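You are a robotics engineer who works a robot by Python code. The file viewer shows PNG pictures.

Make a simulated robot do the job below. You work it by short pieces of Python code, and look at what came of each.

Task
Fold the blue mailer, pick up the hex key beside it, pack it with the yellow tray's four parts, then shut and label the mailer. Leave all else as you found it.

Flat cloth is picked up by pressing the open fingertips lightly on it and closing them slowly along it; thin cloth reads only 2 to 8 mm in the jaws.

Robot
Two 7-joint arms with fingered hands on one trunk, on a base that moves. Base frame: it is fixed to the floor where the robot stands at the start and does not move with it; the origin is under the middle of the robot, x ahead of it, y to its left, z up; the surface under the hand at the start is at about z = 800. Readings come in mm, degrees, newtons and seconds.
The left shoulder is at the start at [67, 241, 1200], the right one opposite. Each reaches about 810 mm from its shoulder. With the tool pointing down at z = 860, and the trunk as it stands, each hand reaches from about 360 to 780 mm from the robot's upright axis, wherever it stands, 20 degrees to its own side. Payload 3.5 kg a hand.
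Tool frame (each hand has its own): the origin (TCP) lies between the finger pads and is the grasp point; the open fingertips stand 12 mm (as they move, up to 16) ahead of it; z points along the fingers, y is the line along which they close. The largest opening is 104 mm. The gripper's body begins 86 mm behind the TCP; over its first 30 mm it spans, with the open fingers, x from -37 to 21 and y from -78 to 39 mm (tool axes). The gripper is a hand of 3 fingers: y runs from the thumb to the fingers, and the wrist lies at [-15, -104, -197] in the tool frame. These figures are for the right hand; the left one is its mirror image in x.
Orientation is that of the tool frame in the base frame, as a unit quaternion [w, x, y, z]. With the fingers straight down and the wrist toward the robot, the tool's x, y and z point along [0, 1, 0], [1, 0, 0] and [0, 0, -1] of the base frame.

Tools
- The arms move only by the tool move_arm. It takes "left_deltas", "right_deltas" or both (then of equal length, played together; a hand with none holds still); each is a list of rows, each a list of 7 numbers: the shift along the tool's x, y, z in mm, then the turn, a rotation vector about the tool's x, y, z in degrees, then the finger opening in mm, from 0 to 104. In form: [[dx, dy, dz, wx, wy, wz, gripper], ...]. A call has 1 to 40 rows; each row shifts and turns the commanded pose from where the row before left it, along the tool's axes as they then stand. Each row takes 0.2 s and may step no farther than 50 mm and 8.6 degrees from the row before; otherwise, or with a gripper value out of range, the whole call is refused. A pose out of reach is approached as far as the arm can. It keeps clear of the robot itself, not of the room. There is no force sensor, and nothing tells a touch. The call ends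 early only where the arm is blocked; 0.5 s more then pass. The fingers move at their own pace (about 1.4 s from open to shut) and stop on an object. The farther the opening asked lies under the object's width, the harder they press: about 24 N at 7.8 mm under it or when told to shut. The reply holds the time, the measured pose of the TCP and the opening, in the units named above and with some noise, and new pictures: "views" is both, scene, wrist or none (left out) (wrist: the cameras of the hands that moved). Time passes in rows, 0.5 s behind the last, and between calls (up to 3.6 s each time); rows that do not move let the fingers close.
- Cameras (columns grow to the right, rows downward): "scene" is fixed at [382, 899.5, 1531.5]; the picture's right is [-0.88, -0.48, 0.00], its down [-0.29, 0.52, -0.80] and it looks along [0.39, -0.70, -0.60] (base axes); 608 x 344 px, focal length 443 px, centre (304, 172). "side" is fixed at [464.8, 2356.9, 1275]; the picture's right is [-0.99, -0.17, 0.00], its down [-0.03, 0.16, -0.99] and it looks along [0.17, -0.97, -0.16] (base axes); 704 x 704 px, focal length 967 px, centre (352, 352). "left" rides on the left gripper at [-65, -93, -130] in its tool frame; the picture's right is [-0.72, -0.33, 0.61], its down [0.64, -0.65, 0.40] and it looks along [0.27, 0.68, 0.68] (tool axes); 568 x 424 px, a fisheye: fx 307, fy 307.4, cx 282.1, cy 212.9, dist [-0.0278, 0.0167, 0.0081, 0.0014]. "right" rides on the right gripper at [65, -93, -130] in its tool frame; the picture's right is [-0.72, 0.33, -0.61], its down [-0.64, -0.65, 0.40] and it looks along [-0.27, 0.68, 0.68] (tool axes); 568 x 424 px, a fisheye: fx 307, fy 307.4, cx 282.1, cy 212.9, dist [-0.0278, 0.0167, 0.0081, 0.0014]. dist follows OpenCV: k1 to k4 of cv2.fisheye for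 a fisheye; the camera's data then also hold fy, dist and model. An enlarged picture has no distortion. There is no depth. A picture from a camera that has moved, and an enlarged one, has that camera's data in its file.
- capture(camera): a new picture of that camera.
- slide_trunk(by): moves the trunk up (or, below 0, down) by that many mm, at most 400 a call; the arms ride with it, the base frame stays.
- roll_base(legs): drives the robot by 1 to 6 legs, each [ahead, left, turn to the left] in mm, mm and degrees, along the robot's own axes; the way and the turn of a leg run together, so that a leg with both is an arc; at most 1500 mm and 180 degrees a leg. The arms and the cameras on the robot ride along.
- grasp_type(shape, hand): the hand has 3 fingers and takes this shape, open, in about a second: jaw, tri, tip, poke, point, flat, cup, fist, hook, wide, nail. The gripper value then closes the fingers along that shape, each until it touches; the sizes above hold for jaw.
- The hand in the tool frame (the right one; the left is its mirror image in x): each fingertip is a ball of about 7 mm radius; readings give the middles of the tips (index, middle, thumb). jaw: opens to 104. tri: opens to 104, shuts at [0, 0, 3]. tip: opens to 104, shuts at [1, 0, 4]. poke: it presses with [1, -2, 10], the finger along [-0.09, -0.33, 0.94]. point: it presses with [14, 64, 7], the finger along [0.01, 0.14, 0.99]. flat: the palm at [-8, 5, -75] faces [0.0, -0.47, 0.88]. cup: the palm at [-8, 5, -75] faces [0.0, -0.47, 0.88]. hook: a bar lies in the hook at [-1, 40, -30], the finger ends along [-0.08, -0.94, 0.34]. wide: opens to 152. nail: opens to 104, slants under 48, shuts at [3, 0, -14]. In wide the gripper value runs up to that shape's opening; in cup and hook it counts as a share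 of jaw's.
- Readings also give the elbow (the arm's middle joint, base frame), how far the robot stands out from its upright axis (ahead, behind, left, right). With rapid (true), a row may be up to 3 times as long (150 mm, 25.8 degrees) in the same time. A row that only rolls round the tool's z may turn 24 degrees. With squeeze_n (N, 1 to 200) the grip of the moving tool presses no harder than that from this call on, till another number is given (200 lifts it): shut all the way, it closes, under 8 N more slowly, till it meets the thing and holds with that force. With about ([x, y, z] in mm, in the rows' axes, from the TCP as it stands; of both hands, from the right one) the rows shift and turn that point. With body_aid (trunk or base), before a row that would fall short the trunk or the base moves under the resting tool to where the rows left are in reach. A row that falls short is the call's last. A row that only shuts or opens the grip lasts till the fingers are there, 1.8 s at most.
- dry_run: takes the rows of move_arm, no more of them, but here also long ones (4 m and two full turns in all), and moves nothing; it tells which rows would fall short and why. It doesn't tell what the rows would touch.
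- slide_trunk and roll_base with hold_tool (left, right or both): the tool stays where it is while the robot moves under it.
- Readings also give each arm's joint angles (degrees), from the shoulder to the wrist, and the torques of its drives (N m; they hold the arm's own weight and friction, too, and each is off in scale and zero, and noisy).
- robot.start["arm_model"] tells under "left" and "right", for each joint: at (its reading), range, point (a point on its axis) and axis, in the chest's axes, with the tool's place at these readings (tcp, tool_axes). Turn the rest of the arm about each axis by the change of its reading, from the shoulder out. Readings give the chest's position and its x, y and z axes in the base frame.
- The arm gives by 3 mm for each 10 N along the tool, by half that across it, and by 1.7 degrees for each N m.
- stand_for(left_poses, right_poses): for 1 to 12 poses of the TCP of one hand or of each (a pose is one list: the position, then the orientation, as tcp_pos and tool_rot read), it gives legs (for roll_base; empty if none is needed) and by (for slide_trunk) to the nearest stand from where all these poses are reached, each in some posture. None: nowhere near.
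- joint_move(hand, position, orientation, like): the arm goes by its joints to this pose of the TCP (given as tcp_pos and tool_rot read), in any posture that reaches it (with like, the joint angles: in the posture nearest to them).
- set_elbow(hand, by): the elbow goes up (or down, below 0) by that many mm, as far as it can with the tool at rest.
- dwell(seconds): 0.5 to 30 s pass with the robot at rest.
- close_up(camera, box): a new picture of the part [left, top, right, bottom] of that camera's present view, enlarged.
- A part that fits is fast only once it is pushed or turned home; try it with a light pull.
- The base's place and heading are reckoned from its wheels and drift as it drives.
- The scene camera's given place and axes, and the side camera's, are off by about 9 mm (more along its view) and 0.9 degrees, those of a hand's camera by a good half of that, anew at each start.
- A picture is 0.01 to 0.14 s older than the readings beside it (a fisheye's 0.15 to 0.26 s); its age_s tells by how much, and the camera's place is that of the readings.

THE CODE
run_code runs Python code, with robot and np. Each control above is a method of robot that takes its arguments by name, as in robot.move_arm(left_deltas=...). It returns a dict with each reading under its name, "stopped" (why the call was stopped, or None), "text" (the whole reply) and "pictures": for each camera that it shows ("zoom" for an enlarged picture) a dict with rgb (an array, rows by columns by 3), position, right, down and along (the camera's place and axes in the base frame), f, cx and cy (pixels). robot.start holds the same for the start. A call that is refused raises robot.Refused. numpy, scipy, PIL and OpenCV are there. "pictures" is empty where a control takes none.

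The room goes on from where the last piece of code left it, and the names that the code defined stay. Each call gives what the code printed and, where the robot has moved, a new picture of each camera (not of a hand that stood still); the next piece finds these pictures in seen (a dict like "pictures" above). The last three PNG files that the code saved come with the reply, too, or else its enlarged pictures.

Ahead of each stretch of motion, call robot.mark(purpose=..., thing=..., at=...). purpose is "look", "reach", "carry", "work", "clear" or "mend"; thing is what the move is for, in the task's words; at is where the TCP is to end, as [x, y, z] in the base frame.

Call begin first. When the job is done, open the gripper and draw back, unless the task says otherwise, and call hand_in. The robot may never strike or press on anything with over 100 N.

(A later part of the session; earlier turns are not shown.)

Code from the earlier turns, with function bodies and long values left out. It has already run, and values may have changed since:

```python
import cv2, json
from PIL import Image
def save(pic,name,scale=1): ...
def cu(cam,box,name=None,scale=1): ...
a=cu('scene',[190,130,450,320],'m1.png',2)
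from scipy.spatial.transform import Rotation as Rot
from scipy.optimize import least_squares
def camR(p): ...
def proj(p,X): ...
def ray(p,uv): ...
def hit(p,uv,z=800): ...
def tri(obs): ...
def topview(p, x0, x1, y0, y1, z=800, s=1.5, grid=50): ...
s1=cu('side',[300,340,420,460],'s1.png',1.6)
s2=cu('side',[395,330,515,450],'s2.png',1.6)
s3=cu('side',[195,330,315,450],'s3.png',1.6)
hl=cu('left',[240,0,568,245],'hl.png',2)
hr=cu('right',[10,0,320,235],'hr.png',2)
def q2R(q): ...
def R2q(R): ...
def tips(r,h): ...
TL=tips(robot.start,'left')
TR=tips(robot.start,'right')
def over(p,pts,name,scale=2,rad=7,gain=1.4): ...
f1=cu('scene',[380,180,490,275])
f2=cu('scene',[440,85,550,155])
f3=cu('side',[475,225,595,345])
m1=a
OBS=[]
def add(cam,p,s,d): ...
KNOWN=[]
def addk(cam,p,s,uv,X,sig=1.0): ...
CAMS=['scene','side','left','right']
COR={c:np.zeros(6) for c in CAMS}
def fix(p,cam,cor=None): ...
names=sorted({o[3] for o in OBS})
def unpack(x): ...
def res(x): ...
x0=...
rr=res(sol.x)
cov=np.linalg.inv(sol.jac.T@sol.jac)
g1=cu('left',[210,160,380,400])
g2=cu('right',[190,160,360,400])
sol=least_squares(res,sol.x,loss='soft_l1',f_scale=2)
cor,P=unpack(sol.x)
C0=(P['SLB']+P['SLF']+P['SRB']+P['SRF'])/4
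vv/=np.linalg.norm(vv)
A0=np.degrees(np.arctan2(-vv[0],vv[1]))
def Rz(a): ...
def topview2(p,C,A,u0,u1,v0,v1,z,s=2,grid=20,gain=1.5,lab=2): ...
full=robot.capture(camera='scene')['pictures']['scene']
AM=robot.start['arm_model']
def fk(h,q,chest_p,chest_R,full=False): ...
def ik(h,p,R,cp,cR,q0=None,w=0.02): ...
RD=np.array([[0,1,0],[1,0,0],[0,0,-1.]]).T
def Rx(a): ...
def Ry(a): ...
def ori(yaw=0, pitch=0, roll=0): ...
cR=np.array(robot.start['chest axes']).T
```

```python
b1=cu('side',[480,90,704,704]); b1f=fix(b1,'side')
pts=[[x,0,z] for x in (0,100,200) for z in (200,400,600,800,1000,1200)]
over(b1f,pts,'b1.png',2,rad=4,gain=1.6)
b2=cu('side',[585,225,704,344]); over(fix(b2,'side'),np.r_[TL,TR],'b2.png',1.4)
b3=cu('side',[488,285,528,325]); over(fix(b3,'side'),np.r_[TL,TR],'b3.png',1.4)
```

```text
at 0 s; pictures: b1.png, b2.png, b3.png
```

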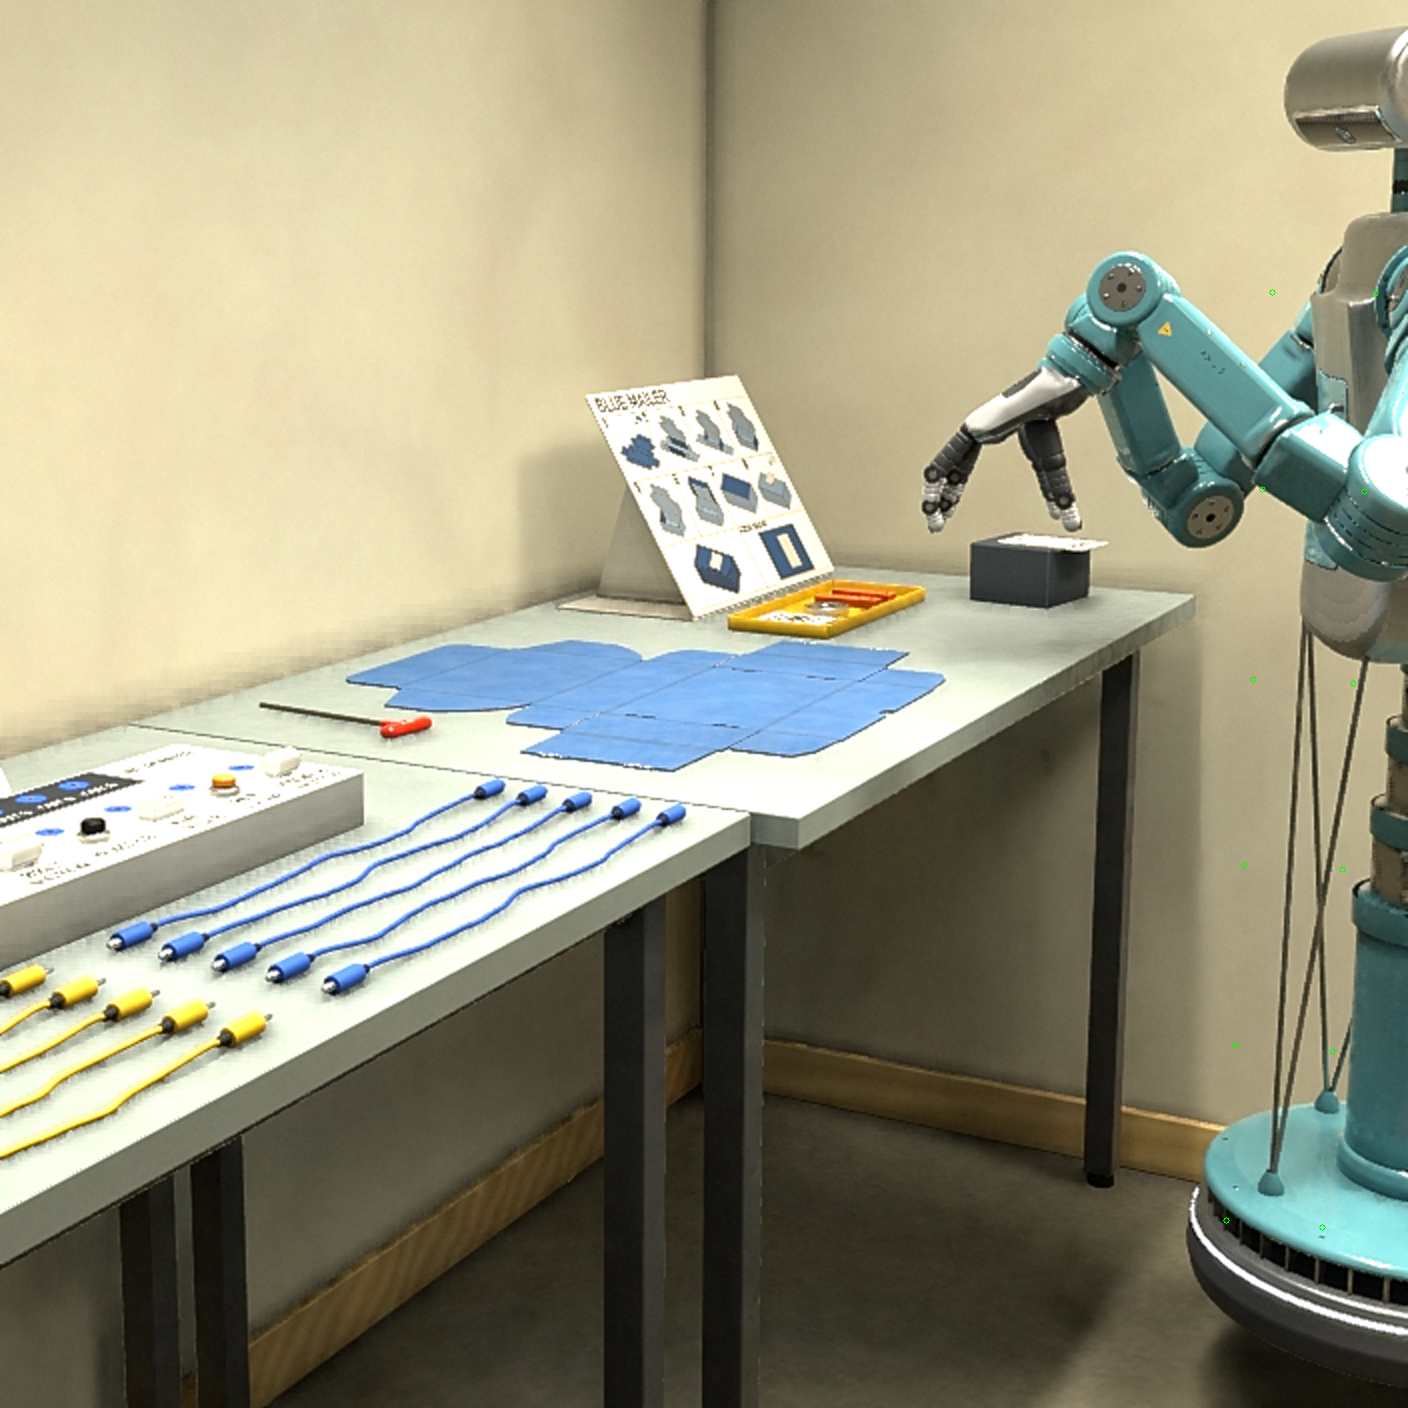

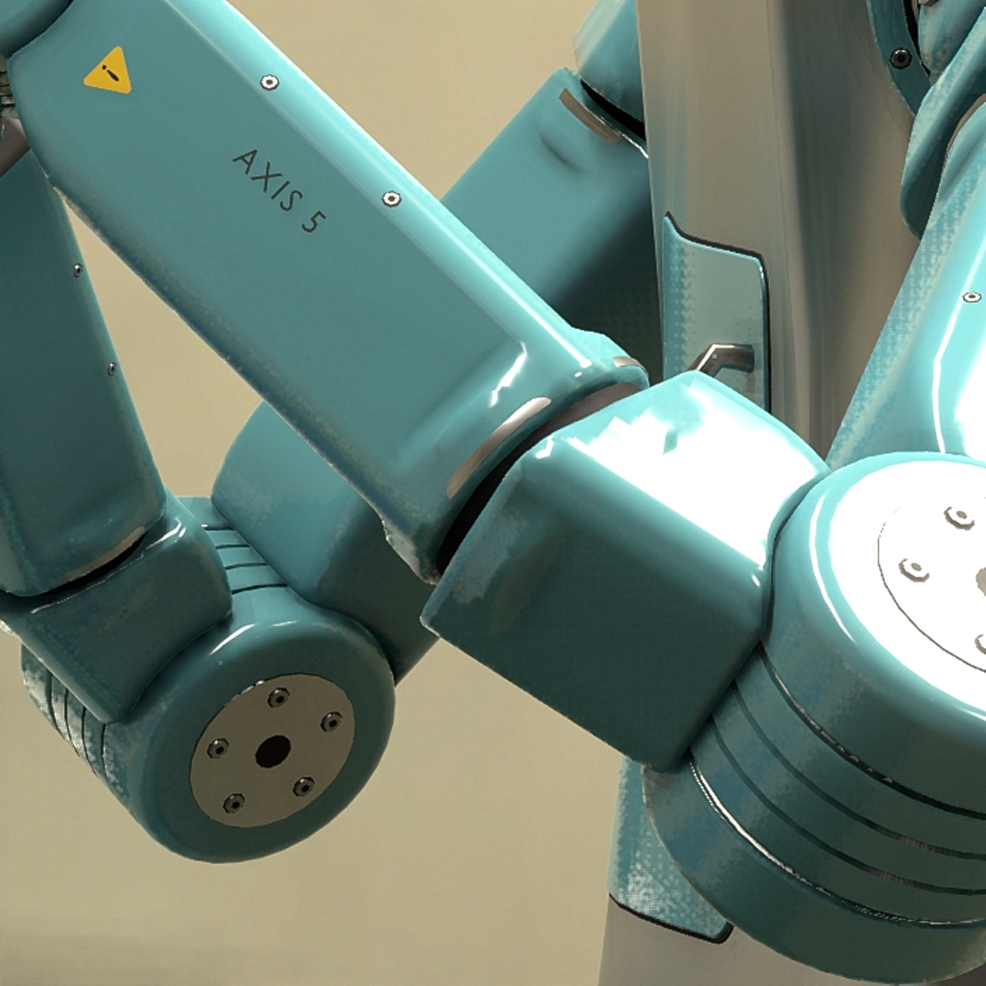

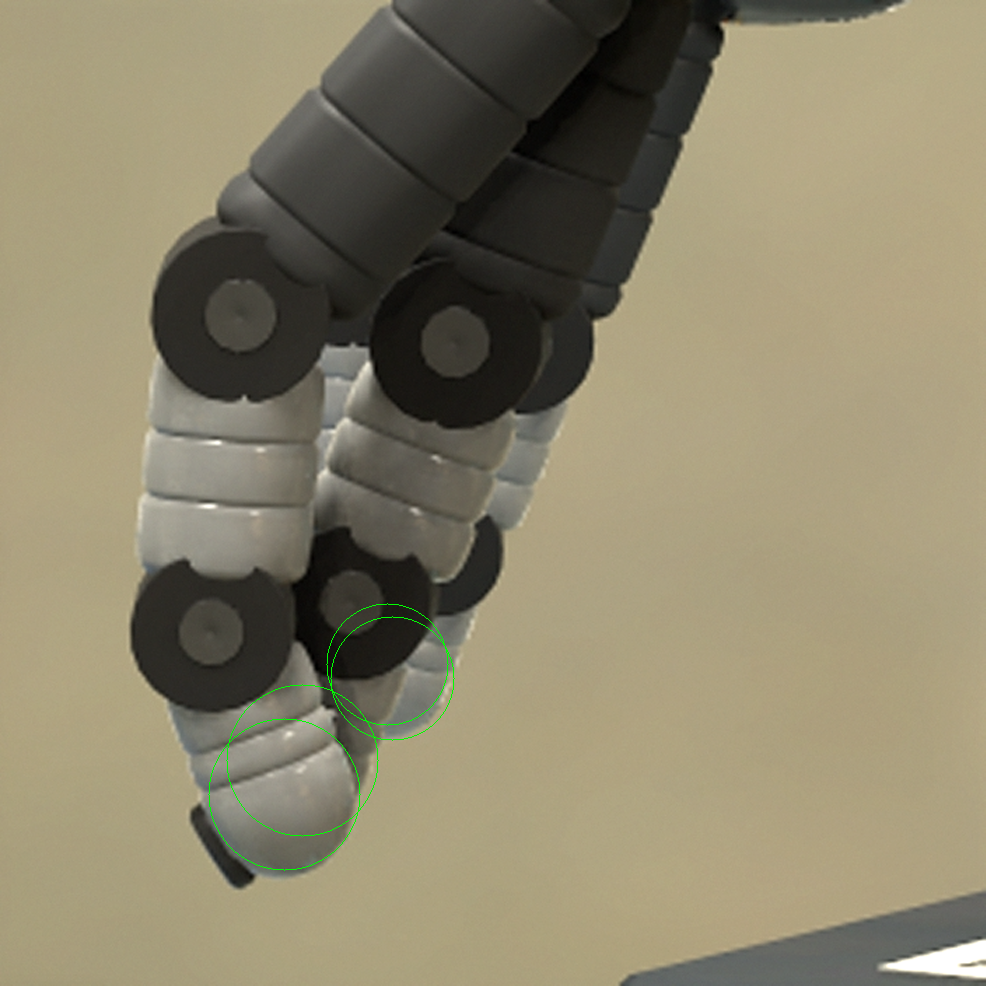

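```python
import pickle
LAST=dict(robot.start)
CMD={}
def sync(h=None):
    for k in ([h] if h else ['left','right']):
        g=CMD[k][2] if k in CMD else 104
        CMD[k]=(np.array(LAST[k+'_tcp_pos'],float),q2R(LAST[k+'_tool_rot']),g)
sync()
ODO=np.zeros(3)  # true world -> odometry frame: rotation about C0 (deg), then shift
def w2o(X): return (np.asarray(X,float)-[C0[0],C0[1],0])@Rz(ODO[2]).T+[C0[0]+ODO[0],C0[1]+ODO[1],0]
def cam(p,name):
    q=fix(p,name)
    if name in('scene','side'):
        q['position']=w2o(q['position']); q['right'],q['down'],q['along']=camR(q)@Rz(ODO[2]).T
    return q
def shot(name,box=None):
    if box is None: return cam(robot.capture(camera=name)['pictures'][name],name)
    return cam(cu(name,[int(round(b)) for b in box]),name)
ZT=799.5
BOX=[C0[0],C0[1],A0]
def B(u,v,z): return np.array([BOX[0],BOX[1],ZT])+Rz(BOX[2])@np.array([u,v,z],float)
def toB(X): return (np.asarray(X,float)-[BOX[0],BOX[1],ZT])@Rz(BOX[2])
def O(yaw=0,pitch=0,roll=0): return ori(yaw+BOX[2],pitch,roll)
def ang(Ra,Rb): return np.degrees(Rot.from_matrix(Ra.T@Rb).magnitude())
def slerp(Ra,Rb,t): return Ra@Rot.from_rotvec(Rot.from_matrix(Ra.T@Rb).as_rotvec()*t).as_matrix()
def line(a,b,v=40,w=7.5,n=None):
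    if n is None: n=max(1,int(np.ceil(max(np.linalg.norm(b[0]-a[0])/v,ang(a[1],b[1])/w))))
    return [(a[0]+(b[0]-a[0])*i/n,slerp(a[1],b[1],i/n),a[2]+(b[2]-a[2])*i/n) for i in range(1,n+1)]
def curve(a,b,via=(),n=None,v=46,w=8.0,rs=(0,1),gs=(0,1)):
    cp=np.array([a[0],*via,b[0]],float)
    def bez(t):
        c=cp.copy()
        while len(c)>1: c=c[:-1]*(1-t)+c[1:]*t
        return c[0]
    def mk(n):
        out=[]
        for i in range(1,n+1):
            t=i/n; s=0.55*t+0.45*t*t*(3-2*t)
            tr=np.clip((t-rs[0])/(rs[1]-rs[0]),0,1); tg=np.clip((t-gs[0])/(gs[1]-gs[0]),0,1)
            out.append((bez(s),slerp(a[1],b[1],tr),a[2]+(b[2]-a[2])*tg))
        return out
    k=n or 1
    while True:
        o=mk(k); pr=[a]+o
        if all(np.linalg.norm(pr[i+1][0]-pr[i][0])<=v and ang(pr[i][1],pr[i+1][1])<=w for i in range(k)): return o
        k+=1
def rows(a,ps):
    out=[]
    for b in ps:
        out.append([float(x) for x in np.r_[a[1].T@(b[0]-a[0]),np.degrees(Rot.from_matrix(a[1].T@b[1]).as_rotvec()),np.clip(b[2],0,152)]]); a=b
    return out
def status(hs=('left','right')):
    for h in hs:
        p=np.array(LAST[h+'_tcp_pos']); R=q2R(LAST[h+'_tool_rot'])
        print(h,'tcp',toB(p),'dev',(p-CMD[h][0])@Rz(BOX[2]),'rot %.1f'%ang(R,CMD[h][1]),'w',LAST[h+'_width'],LAST[h+'_shape'],'tipsB',toB(tips(LAST,h)).round(1).tolist())
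        print('   q',LAST[h+'_joint angles'],'tq',LAST[h+'_joint torques'],'elb',toB(LAST[h+'_elbow']).round(),'ft',LAST[h+'_fingertips'])
def upd(r):
    LAST.update({k:v for k,v in r.items() if k!='pictures'})
    if r.get('stopped'): print('STOPPED:',r['stopped'])
    return r
def go(L=None,R=None,quiet=False,**kw):
    n=max(len(L or []),len(R or []))
    if L and len(L)<n: L=L+[L[-1]]*(n-len(L))
    if R and len(R)<n: R=R+[R[-1]]*(n-len(R))
    for i in range(0,n,40):
        a={}
        if L: a['left_deltas']=rows(CMD['left'],L[i:i+40])
        if R: a['right_deltas']=rows(CMD['right'],R[i:i+40])
        r=upd(robot.move_arm(**a,**kw))
        if L: CMD['left']=L[i:i+40][-1]
        if R: CMD['right']=R[i:i+40][-1]
        if r.get('stopped'): print(r['text'][:400]); break
    if not quiet: status([h for h,x in(('left',L),('right',R)) if x])
    return r
def dry(L=None,R=None):
    n=max(len(L or []),len(R or []))
    if L and len(L)<n: L=L+[L[-1]]*(n-len(L))
    if R and len(R)<n: R=R+[R[-1]]*(n-len(R))
    st=max(1,int(np.ceil(n/40))); a={}
    idx=list(range(n-1,-1,-st))[::-1]
    if L: a['left_deltas']=rows(CMD['left'],[L[i] for i in idx])
    if R: a['right_deltas']=rows(CMD['right'],[R[i] for i in idx])
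    r=robot.dry_run(**a); print('dry',n,'rows:',r['text'][:700]); return r
def mark(purpose,thing,at): robot.mark(purpose=purpose,thing=thing,at=[round(float(x),1) for x in at])
def drive_to(X,heading,**kw):
    x,y,hd=LAST['robot x, y, heading']; d=Rz(-hd)[:2,:2]@(np.array(X[:2])-[x,y]); th=np.radians(heading-hd)
    V=np.eye(2) if abs(th)<1e-4 else np.array([[np.sin(th),-(1-np.cos(th))],[1-np.cos(th),np.sin(th)]])/th
    l=np.linalg.solve(V,d); r=upd(robot.roll_base(legs=[[float(l[0]),float(l[1]),float(np.degrees(th))]],**kw))
    print('robot',LAST['robot x, y, heading'],'target',X[:2],heading); return r
mark('reach','blue mailer',B(-160,45,200))
drive_to(B(-550,0,0),A0)
upd(robot.grasp_type(shape='nail',hand='left')); sync(); status()
print(LAST['text'])
```

```text
robot [196.0, 348.4, -18.0] target [196.22 351.11] -17.465101222413075
left tcp [-83.99 358.69 210.2 ] dev [0. 0. 0.] rot 0.0 w 103.3 nail tipsB [[-26.1, 356.9, 206.3], [-86.7, 366.9, 255.9], [-142.5, 359.9, 208.1]]
   q [27.9, 53.3, 1.3, 124.6, 51.2, -96.0, 26.6] tq [10.26, 8.71, 3.04, 2.13, -0.19, 0.75, 0.09] elb [-388.  479.  243.] ft [[-1.1, 57.9, 4.0], [8.3, -2.8, -45.7], [0.5, -58.5, 2.0]]
right tcp [ -86.94 -103.72  161.3 ] dev [0. 0. 0.] rot 0.0 w 103.4 jaw tipsB [[-29.3, -97.9, 158.2], [-28.6, -115.6, 157.4], [-145.8, -103.6, 159.1]]
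   q [39.4, 9.2, -34.9, 124.6, 5.1, -115.2, 37.8] tq [9.22, 0.23, 2.5, 2.35, -0.25, 0.5, 0.23] elb [-305. -276.  158.] ft [[6.3, 57.6, 3.0], [-11.4, 58.5, 3.8], [-0.4, -58.9, 2.3]]
t: 3.5
left_tcp_pos: [748.4, 553.4, 1009.7]
left_tool_rot: [0.0, 0.81, 0.587, 0.001]
left_width: 103.3
left_shape: nail
left_fingertips: [[-1.1, 57.9, 4.0], [8.3, -2.8, -45.7], [0.5, -58.5, 2.0]]
left_joint angles: [27.9, 53.3, 1.3, 124.6, 51.2, -96.0, 26.6]
left_joint torques: [10.26, 8.71, 3.04, 2.13, -0.19, 0.75, 0.09]
left_elbow: [495.0, 759.7, 1042.3]
right_tcp_pos: [606.8, 113.2, 960.8]
right_tool_rot: [0.0, 0.809, 0.588, -0.001]
right_width: 103.4
right_shape: jaw
right_fingertips: [[6.3, 57.6, 3.0], [-11.4, 58.5, 3.8], [-0.4, -58.9, 2.3]]
right_joint angles: [39.4, 9.2, -34.9, 124.6, 5.1, -115.2, 37.8]
right_joint torques: [9.22, 0.23, 2.5, 2.35, -0.25, 0.5, 0.23]
right_elbow: [347.1, 14.2, 957.7]
trunk travel left (down, up): [-297.0, 457.0]
robot x, y, heading: [196.3, 348.8, -18.0]
stands out: [538.0, 240.0, 560.0, 341.0]
chest position: [241.0, 335.3, 1202.0]
chest axes: [[0.9427, -0.3074, -0.1297], [0.31, 0.9507, 0.0], [0.1233, -0.0402, 0.9916]]
at 4 s; pictures: scene, right, left, side
```

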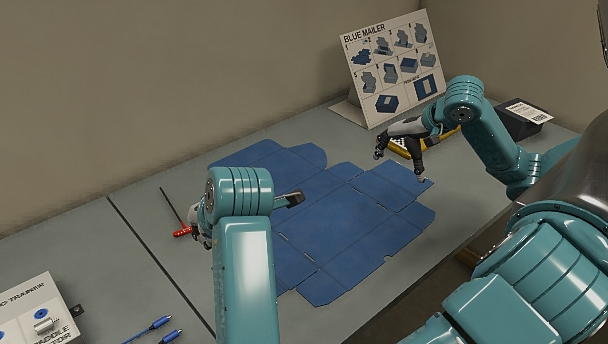

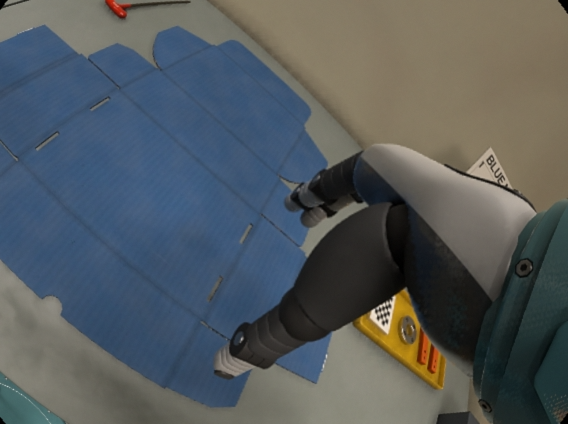

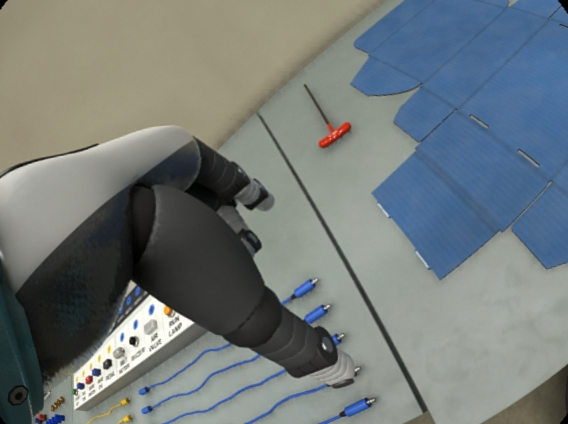

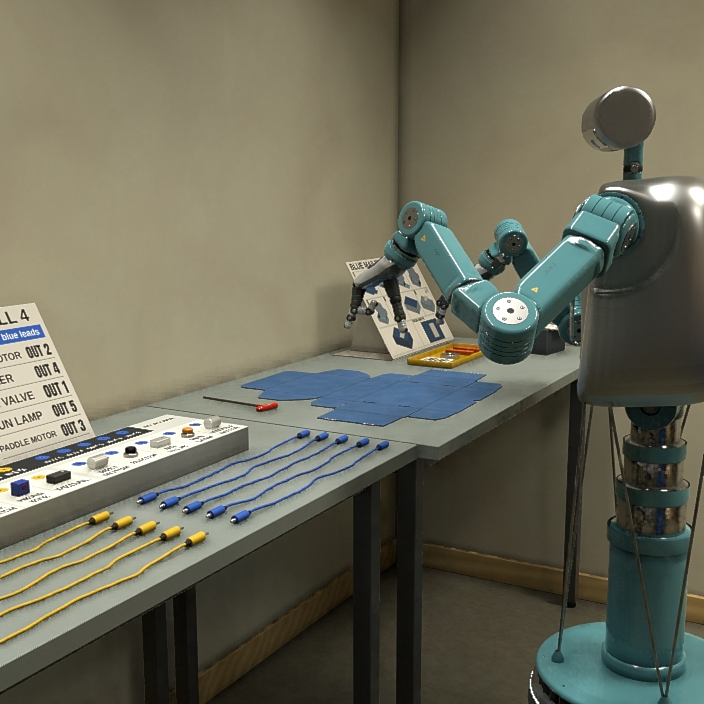

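```python
TH=3.0
def mir(P_): return [(u,-v) for u,v in P_][::-1]
PAN={}
def pan(n,par,poly,hp=None,ax=None): PAN[n]=dict(par=par,poly=np.array(poly,float),hp=hp,ax=ax)
pan('base',None,[(-81.5,-130),(81.5,-130),(81.5,130),(-81.5,130)])
pan('F','base',[(-81.5,-128.5),(-81.5,128.5),(-164,128.5),(-164,11),(-156,7),(-154,0),(-156,-7),(-164,-11),(-164,-128.5)],(-81.5,0),(0,1))
pan('K','base',[(81.5,-128.5),(165,-128.5),(165,128.5),(81.5,128.5)],(81.5,0),(0,-1))
pan('lid','K',[(165,-120.5),(325,-120.5),(325,120.5),(165,120.5)],(165,0),(0,-1))
pan('tuck','lid',[(325,-115),(384,-114),(396,-109),(402,-96),(402,96),(396,109),(384,114),(325,115)],(325,0),(0,-1))
for s,S in((1,'L'),(-1,'R')):
    m=(lambda x:x) if s>0 else mir
    pan('FE'+S,'F',m([(-84.5,127),(-84.5,199),(-89,204),(-146.3,204),(-158.5,179),(-162,127)]),(0,127*s),(s,0))
    pan('KE'+S,'K',m([(84.5,127),(163,127),(159,179),(146,204),(89,204),(84.5,199)]),(0,127*s),(s,0))
    pan('S'+S,'base',m([(-83,130),(83,130),(83,213.5),(-83,213.5)]),(0,130*s),(s,0))
    pan('T'+S,'S'+S,m([(-79,213.5),(79,213.5),(79,219.5),(-79,219.5)]),(0,213.5*s),(s,0))
    pan('I'+S,'T'+S,m([(-79,219.5),(79,219.5),(75.6,300.4),(-75.6,300.4)]),(0,219.5*s),(s,0))
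    pan('D'+S,'lid',m([(166,119),(317,119),(291.6,193),(234,193),(205,174),(182,153),(170,134)]),(0,119*s),(s,0))
ANG={n:0. for n in PAN}; ANG.update(tx=0.,ty=0.,dz=0.)
def panT(A,box):
    T={}
    for n,d in PAN.items():
        if d['par'] is None:
            T[n]=(Rz(box[2])@Rx(A['tx'])@Ry(A['ty']),np.array([box[0],box[1],ZT+TH/2+A['dz']]))
        else:
            R,t=T[d['par']]; Ri=Rot.from_rotvec(np.r_[d['ax'],0]*np.radians(A[n])).as_matrix(); hp=np.r_[d['hp'],0]
            T[n]=(R@Ri,t+R@(hp-Ri@hp))
    return T
def pp(n,u,v,w=0,A=None,box=None):
    R,t=panT(A or ANG,box or BOX)[n]; return R@np.array([u,v,w],float)+t
def draw(p,name=None,scale=2,A=None,box=None,gain=1.5,pts=None,only=None):
    im=cv2.resize(np.clip(np.asarray(p['rgb'])*float(gain),0,255).astype(np.uint8),None,fx=scale,fy=scale,interpolation=cv2.INTER_CUBIC)
    T=panT(A or ANG,box or BOX)
    for n,d in PAN.items():
        if only is not None and n not in only: continue
        R,t=T[n]; w=TH/2*np.sign((np.array(p['position'])-t)@R[:,2]); poly=d['poly']
        X=np.concatenate([np.linspace(poly[i],poly[(i+1)%len(poly)],8) for i in range(len(poly))]); X=np.c_[X,np.full(len(X),w)]@R.T+t
        ok=(X-np.array(p['position']))@np.array(p['along'])>15
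        uv=proj(p,X)*scale-0.5
        for i in range(len(X)-1):
            if ok[i] and ok[i+1] and np.abs(uv[i:i+2]).max()<1e4: cv2.line(im,tuple((uv[i]*16).astype(int)),tuple((uv[i+1]*16).astype(int)),(255,255,0),1,cv2.LINE_AA,4)
    if pts is not None:
        for X in np.atleast_2d(pts):
            uv=proj(p,X)[0]*scale; dd=np.linalg.norm(X-np.array(p['position']))
            if np.all(np.abs(uv)<1e4) and (X-np.array(p['position']))@np.array(p['along'])>5: cv2.circle(im,tuple(np.round(uv).astype(int)),max(2,int(7*p['f']*scale/dd)),(0,255,0),1)
    if name: Image.fromarray(im).save(name)
    return im
from scipy.ndimage import map_coordinates, gaussian_filter
def blue(p):
    a=np.asarray(p['rgb']).astype(float); return gaussian_filter((a[...,2]-np.maximum(a[...,0],a[...,1]*0.98))/(a.sum(2)/3+25),0.6)
def fit(pics,free,box=True,rng=(12,6,3),only=None,verbose=True,prior=None):
    A=dict(ANG); bx=list(BOX); BL=[blue(p) for p in pics]
    def setx(x):
        A2=dict(A); b2=list(bx)
        if box: b2=list(x[:3])
        for i,n in enumerate(free): A2[n]=x[i+(3 if box else 0)]
        return A2,b2
    x=np.array((bx if box else [])+[A[n] for n in free],float); xs=x.copy()
    for R_ in rng:
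        A2,b2=setx(x); T=panT(A2,b2); M=[]
        for p,bl in zip(pics,BL):
            H,W=bl.shape
            for n,d in PAN.items():
                if only is not None and n not in only: continue
                R,t=T[n]; w=TH/2*np.sign((np.array(p['position'])-t)@R[:,2]); poly=d['poly']; cen=np.r_[poly.mean(0),w]
                for i in range(len(poly)):
                    a_,b_=poly[i],poly[(i+1)%len(poly)]; Ln=np.linalg.norm(b_-a_)
                    if Ln<20: continue
                    s=np.arange(5,Ln-4,6)/Ln; Xl=np.c_[a_+np.outer(s,b_-a_),np.full(len(s),w)]; X=Xl@R.T+t
                    e=R@np.r_[(b_-a_)/Ln,0]; uv=proj(p,X); tg=proj(p,X+e)-uv; tg/=np.linalg.norm(tg,axis=1)[:,None]+1e-9; nn=np.c_[-tg[:,1],tg[:,0]]
                    inn=proj(p,(Xl+0.02*(cen-Xl))@R.T+t)-uv; nn*=-np.sign((nn*inn).sum(1))[:,None]
                    ok=(uv[:,0]>4)&(uv[:,0]<W-4)&(uv[:,1]>4)&(uv[:,1]<H-4)&((X-np.array(p['position']))@np.array(p['along'])>20)
                    ks=np.arange(-R_-2,R_+2.01,0.5)
                    for j in np.where(ok)[0]:
                        q=uv[j]+np.outer(ks,nn[j])-0.5; pr=map_coordinates(bl,[q[:,1],q[:,0]],order=1,mode='nearest')
                        sc=pr[:-8]-pr[8:]; k=np.argmax(sc)
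                        if sc[k]<0.12 or pr[k]<0.14 or pr[k+8]>0.1: continue
                        mid=(pr[k]+pr[k+8])/2; kk=k+np.argmax(pr[k:k+9]<mid); f_=(pr[kk-1]-mid)/(pr[kk-1]-pr[kk]+1e-9)
                        M.append((p,n,Xl[j],uv[j]+nn[j]*(ks[kk-1]+0.5*f_),nn[j]))
        G={}
        for m in M: G.setdefault((id(m[0]),m[1]),[]).append(m)
        G=[(g[0][0],g[0][1],np.array([m[2] for m in g]),np.array([m[3] for m in g]),np.array([m[4] for m in g])) for g in G.values()]
        def rf(x):
            A2,b2=setx(x); T=panT(A2,b2)
            return np.concatenate([((proj(p,Xl@T[n][0].T+T[n][1])-q)*nn).sum(1) for p,n,Xl,q,nn in G]+[(x-xs)*0.02])
        s=least_squares(rf,x,loss='cauchy',f_scale=max(0.7,R_/5)); x=s.x
    A2,b2=setx(x)
    if verbose: print('fit n',len(M),'med res %.2f'%np.median(np.abs(s.fun)),'box',np.round(b2,2),'d',(np.array([b2[0]-BOX[0],b2[1]-BOX[1],0])@Rz(BOX[2]))[:2],round(b2[2]-BOX[2],2),{n:round(A2[n],1) for n in free})
    return A2,b2
pl,pr_,ps=shot('left'),shot('right'),shot('scene',[150,90,470,330])
fit([pl],[]);fit([pr_],[]);fit([ps],[]);A2,b2=fit([pl,pr_],['dz'])
draw(pl,'a.png',A=A2,box=b2);draw(pr_,'b.png',A=A2,box=b2)
```

```text
fit n 163 med res 0.29 box [717.83 186.72 -17.79] d [-3.1  -0.26] -0.33 {}
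fit n 290 med res 0.17 box [719.93 183.84 -17.56] d [-0.23 -2.38] -0.09 {}
fit n 271 med res 0.12 box [719.58 187.23 -17.41] d [-1.58  0.75] 0.06 {}
fit n 455 med res 0.47 box [719.81 184.25 -17.46] d [-0.47 -2.03] 0.0 {'dz': np.float64(-0.7)}
at 4 s; pictures: a.png, b.png
```

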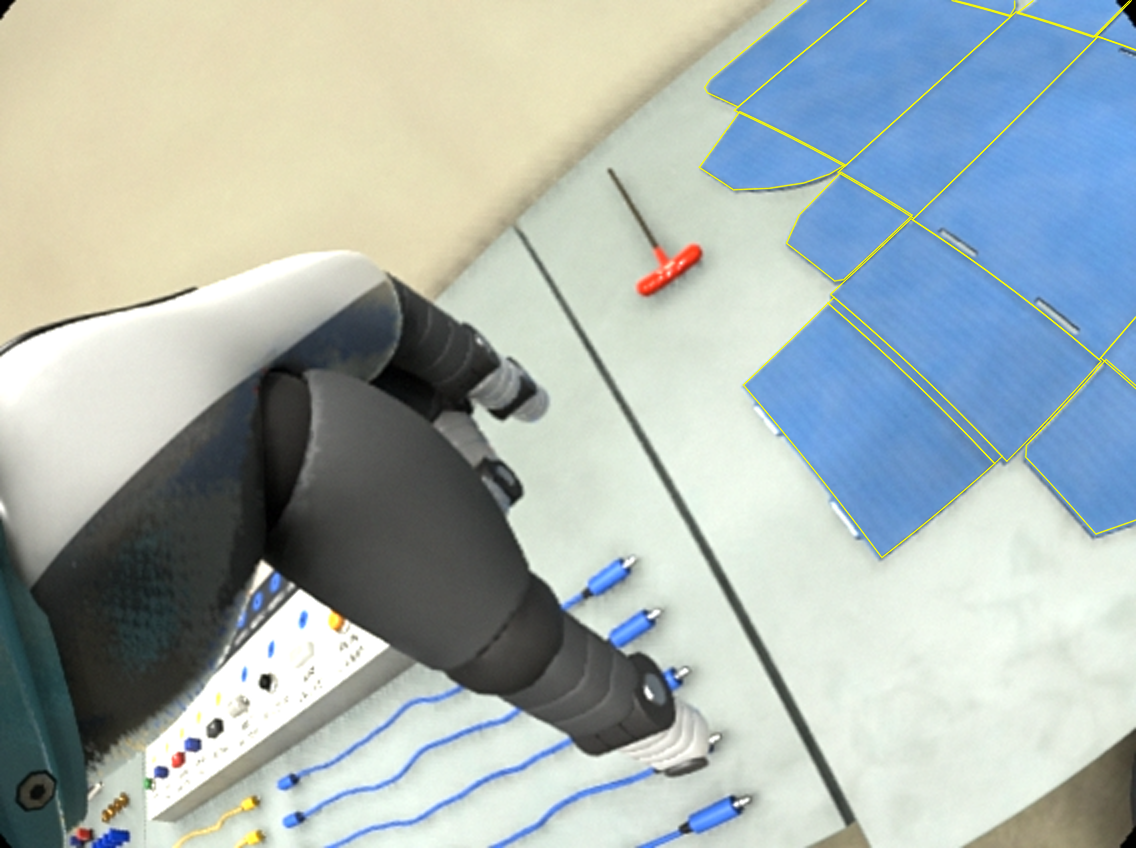

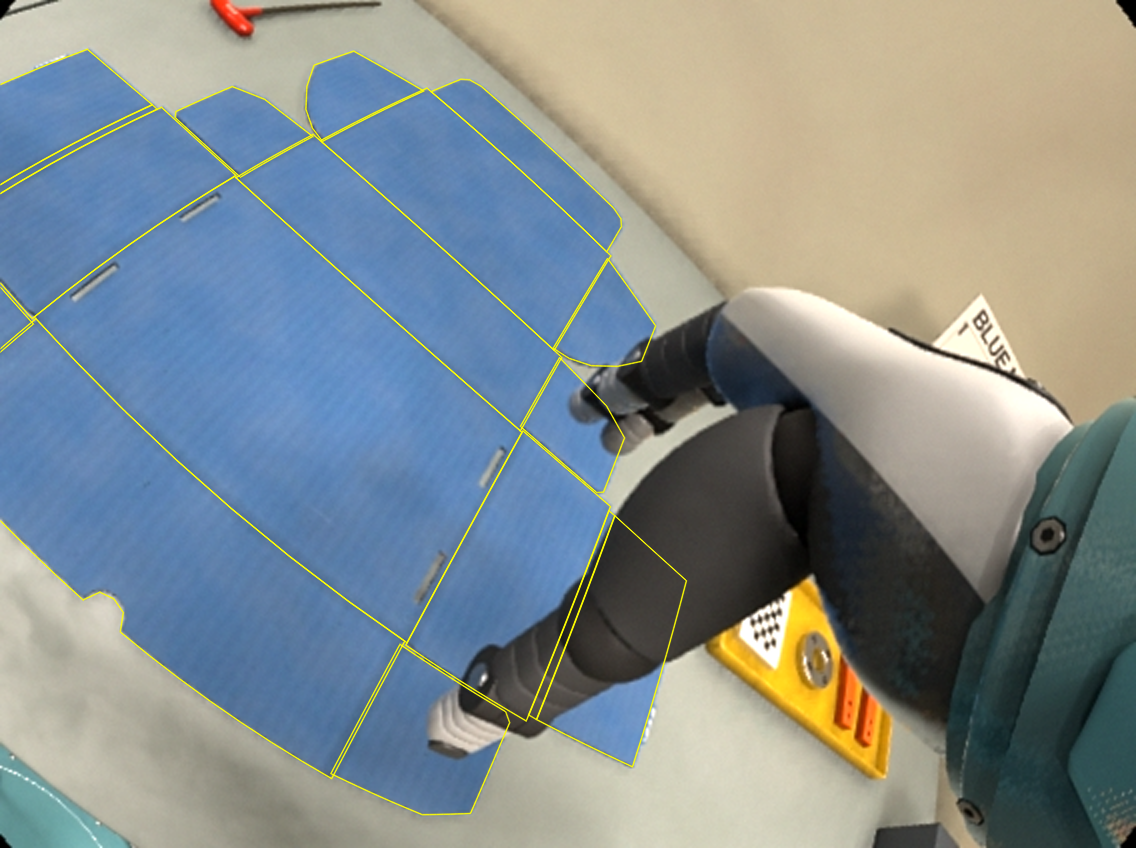

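```python
BOX[:]=b2; ODO[:]=[0.2,-3.0,-0.05]
gR=(B(30,-25,28),O(70,0),104.); gL=(B(-156,50,32),O(0,10),36.)
Lp=curve(CMD['left'],gL,[B(-130,120,150)]); Rp=curve(CMD['right'],gR,[B(10,-40,130)],n=len(Lp))
dry(Lp,Rp)
mark('reach','blue mailer',gL[0])
go(Lp,Rp)
def zoomat(name,X,half):
    p=shot(name); uv=proj(p,X)[0]; H,W=p['rgb'].shape[:2]; hy=half*min(1,H/W)
    x0=np.clip(uv[0]-half,0,W-2*half); y0=np.clip(uv[1]-hy,0,H-2*hy)
    return shot(name,[x0,y0,x0+2*half,y0+2*hy])
TL=tips(LAST,'left');TR=tips(LAST,'right')
z1=zoomat('side',(TL[0]+TL[2])/2+[0,0,10],30); draw(z1,'a.png',1.5,pts=np.r_[TL,TR])
z2=zoomat('left',(TL[0]+TL[2])/2,80); draw(z2,'b.png',1.7,pts=np.r_[TL,TR])
```

```text
dry 11 rows: every row is in reach
left fingertips at the last pose, as now bent (base frame): [[640.0, 259.0, 839.0], [578.0, 289.0, 877.0], [530.0, 294.0, 820.0]]
right fingertips at the last pose, as now bent (base frame): [[771.0, 202.0, 825.0], [785.0, 192.0, 824.0], [705.0, 105.0, 826.0]]
left tcp [-155.16   48.32   31.1 ] dev [ 0.84 -1.68 -0.9 ] rot 0.4 w 33.6 nail tipsB [[-137.1, 46.5, 49.4], [-166.4, 57.1, 79.2], [-181.8, 47.4, 43.3]]
   q [22.8, 18.6, -61.5, 124.5, -19.3, -93.7, 60.8] tq [8.19, -0.76, 1.69, 5.82, -0.46, 0.54, 0.13] elb [-384.  312.  122.] ft [[-1.9, 20.9, -15.0], [8.7, -3.0, -49.3], [-0.9, -24.2, -16.5]]
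right tcp [ 28.32 -21.75  31.3 ] dev [-1.68  3.25  3.3 ] rot 0.3 w 103.8 jaw tipsB [[42.0, 34.6, 28.5], [58.9, 29.4, 27.6], [8.7, -77.3, 28.9]]
   q [56.8, 5.5, -41.1, 58.2, 58.1, -68.4, -43.6] tq [14.05, -0.74, 2.94, 3.31, 0.59, 0.3, 0.12] elb [-242. -252.  222.] ft [[6.3, 57.6, 3.0], [-11.4, 58.5, 3.8], [-0.4, -58.9, 2.3]]
at 7 s; pictures: scene, right, left, side, a.png, b.png
```

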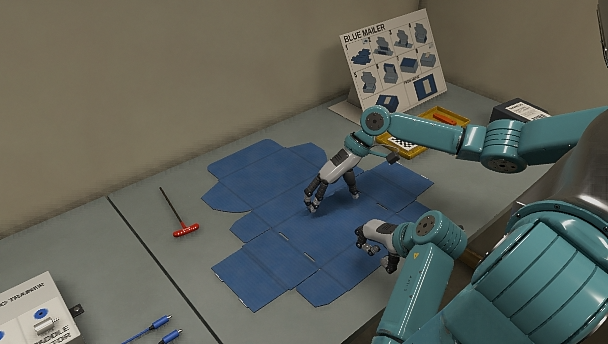

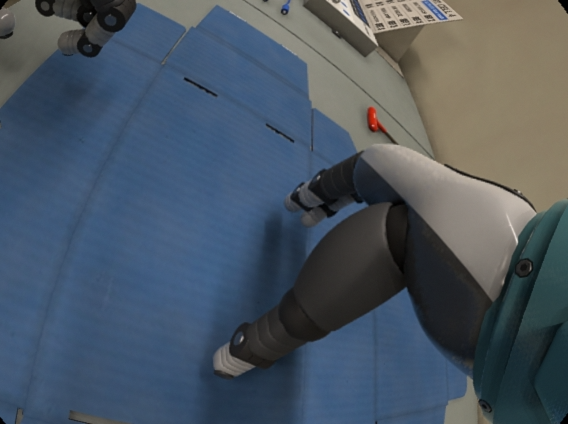

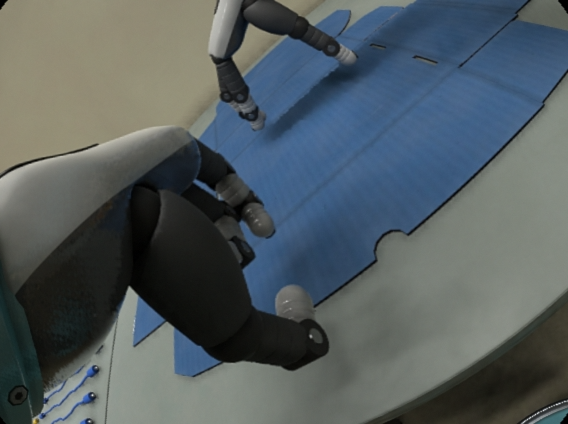

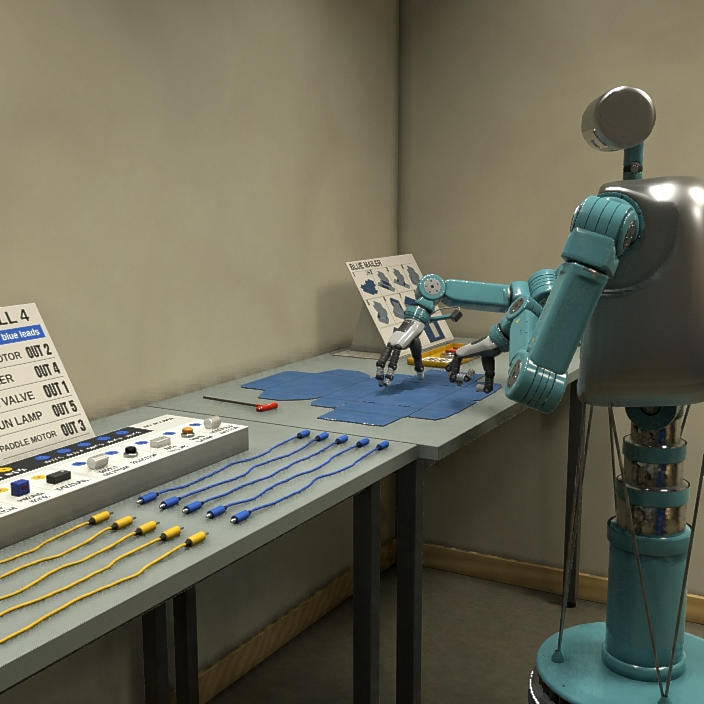

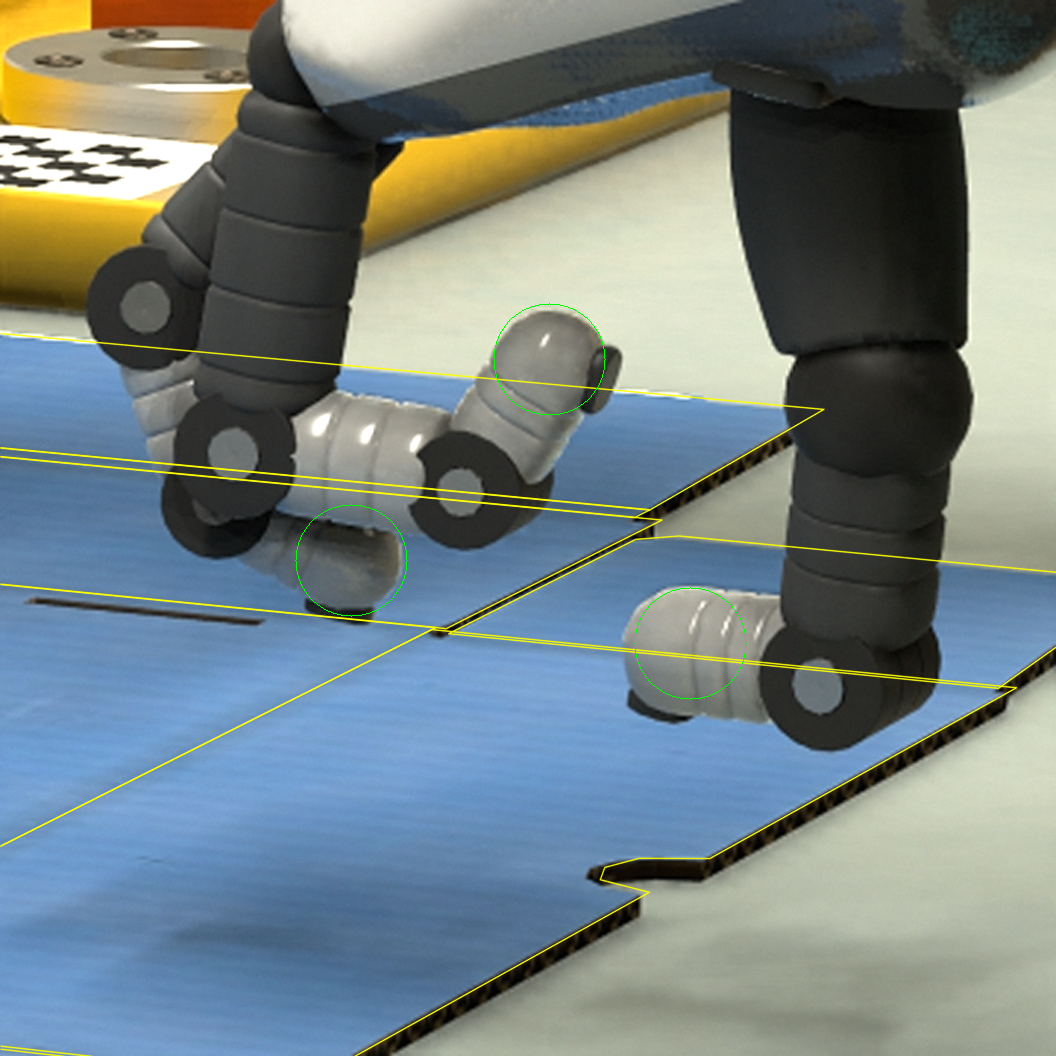

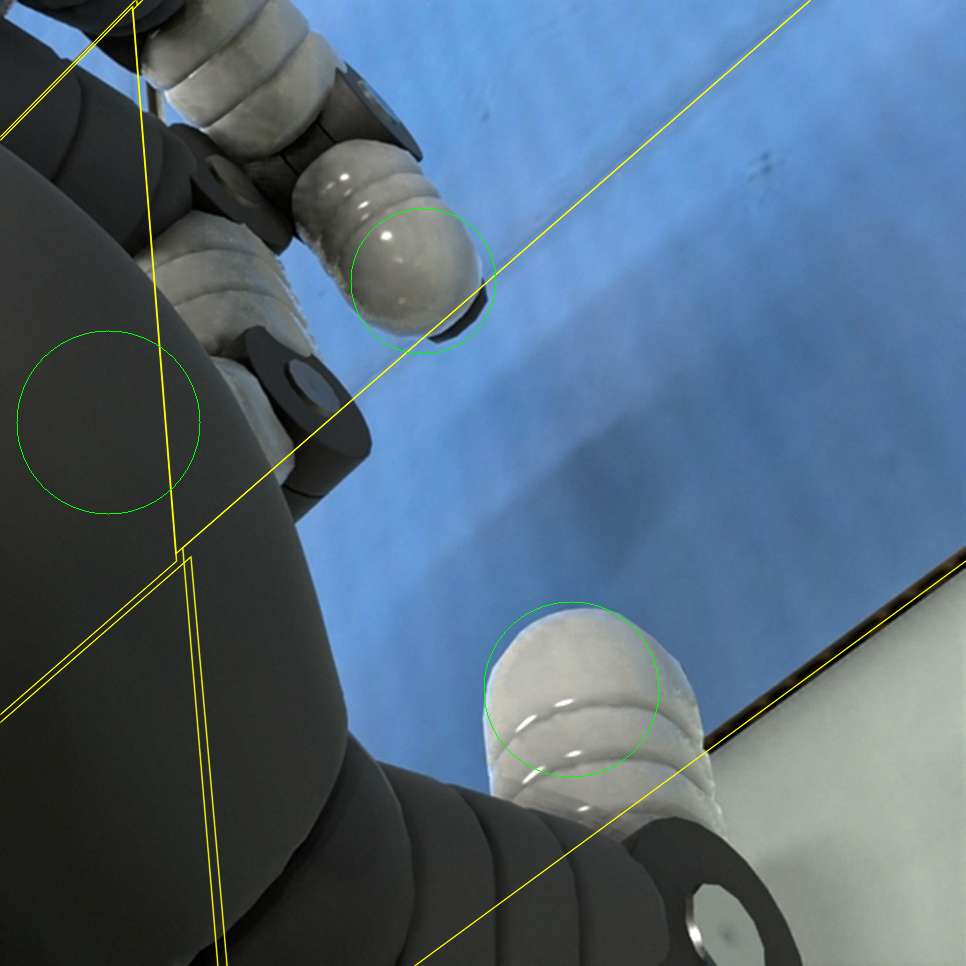

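```python
r=robot.capture(camera='left'); print(r.keys(), r['text'])
pl,pr_=shot('left'),shot('right')
print(toB(pl['position']),toB(pr_['position']))
fit([pl],[]);fit([pr_],[]);fit([pl,pr_],['dz'])
z1=zoomat('side',TL[2]+[0,0,0],12); draw(z1,'a.png',1.5,pts=TL,only=[])
z2=zoomat('right',TL[2]+[0,0,0],40); draw(z2,'b.png',1.5,pts=TL)
z3=zoomat('scene',TL[2]+[0,0,0],40); draw(z3,'c.png',1.5,pts=TL)
```

```text
dict_keys(['stopped', 'text', 'taken', 'pictures']) taken
[-262.6    -9.26  137.66] [-64.66 -91.19 164.03]
fit n 219 med res 0.16 box [720.78 185.92 -17.6 ] d [0.43 1.88] -0.13 {}
fit n 122 med res 0.30 box [720.22 183.2  -16.59] d [ 0.71 -0.87] 0.87 {}
fit n 339 med res 0.62 box [720.1  185.65 -17.07] d [-0.14  1.42] 0.39 {'dz': np.float64(-0.5)}
at 7 s; pictures: a.png, b.png, c.png
```

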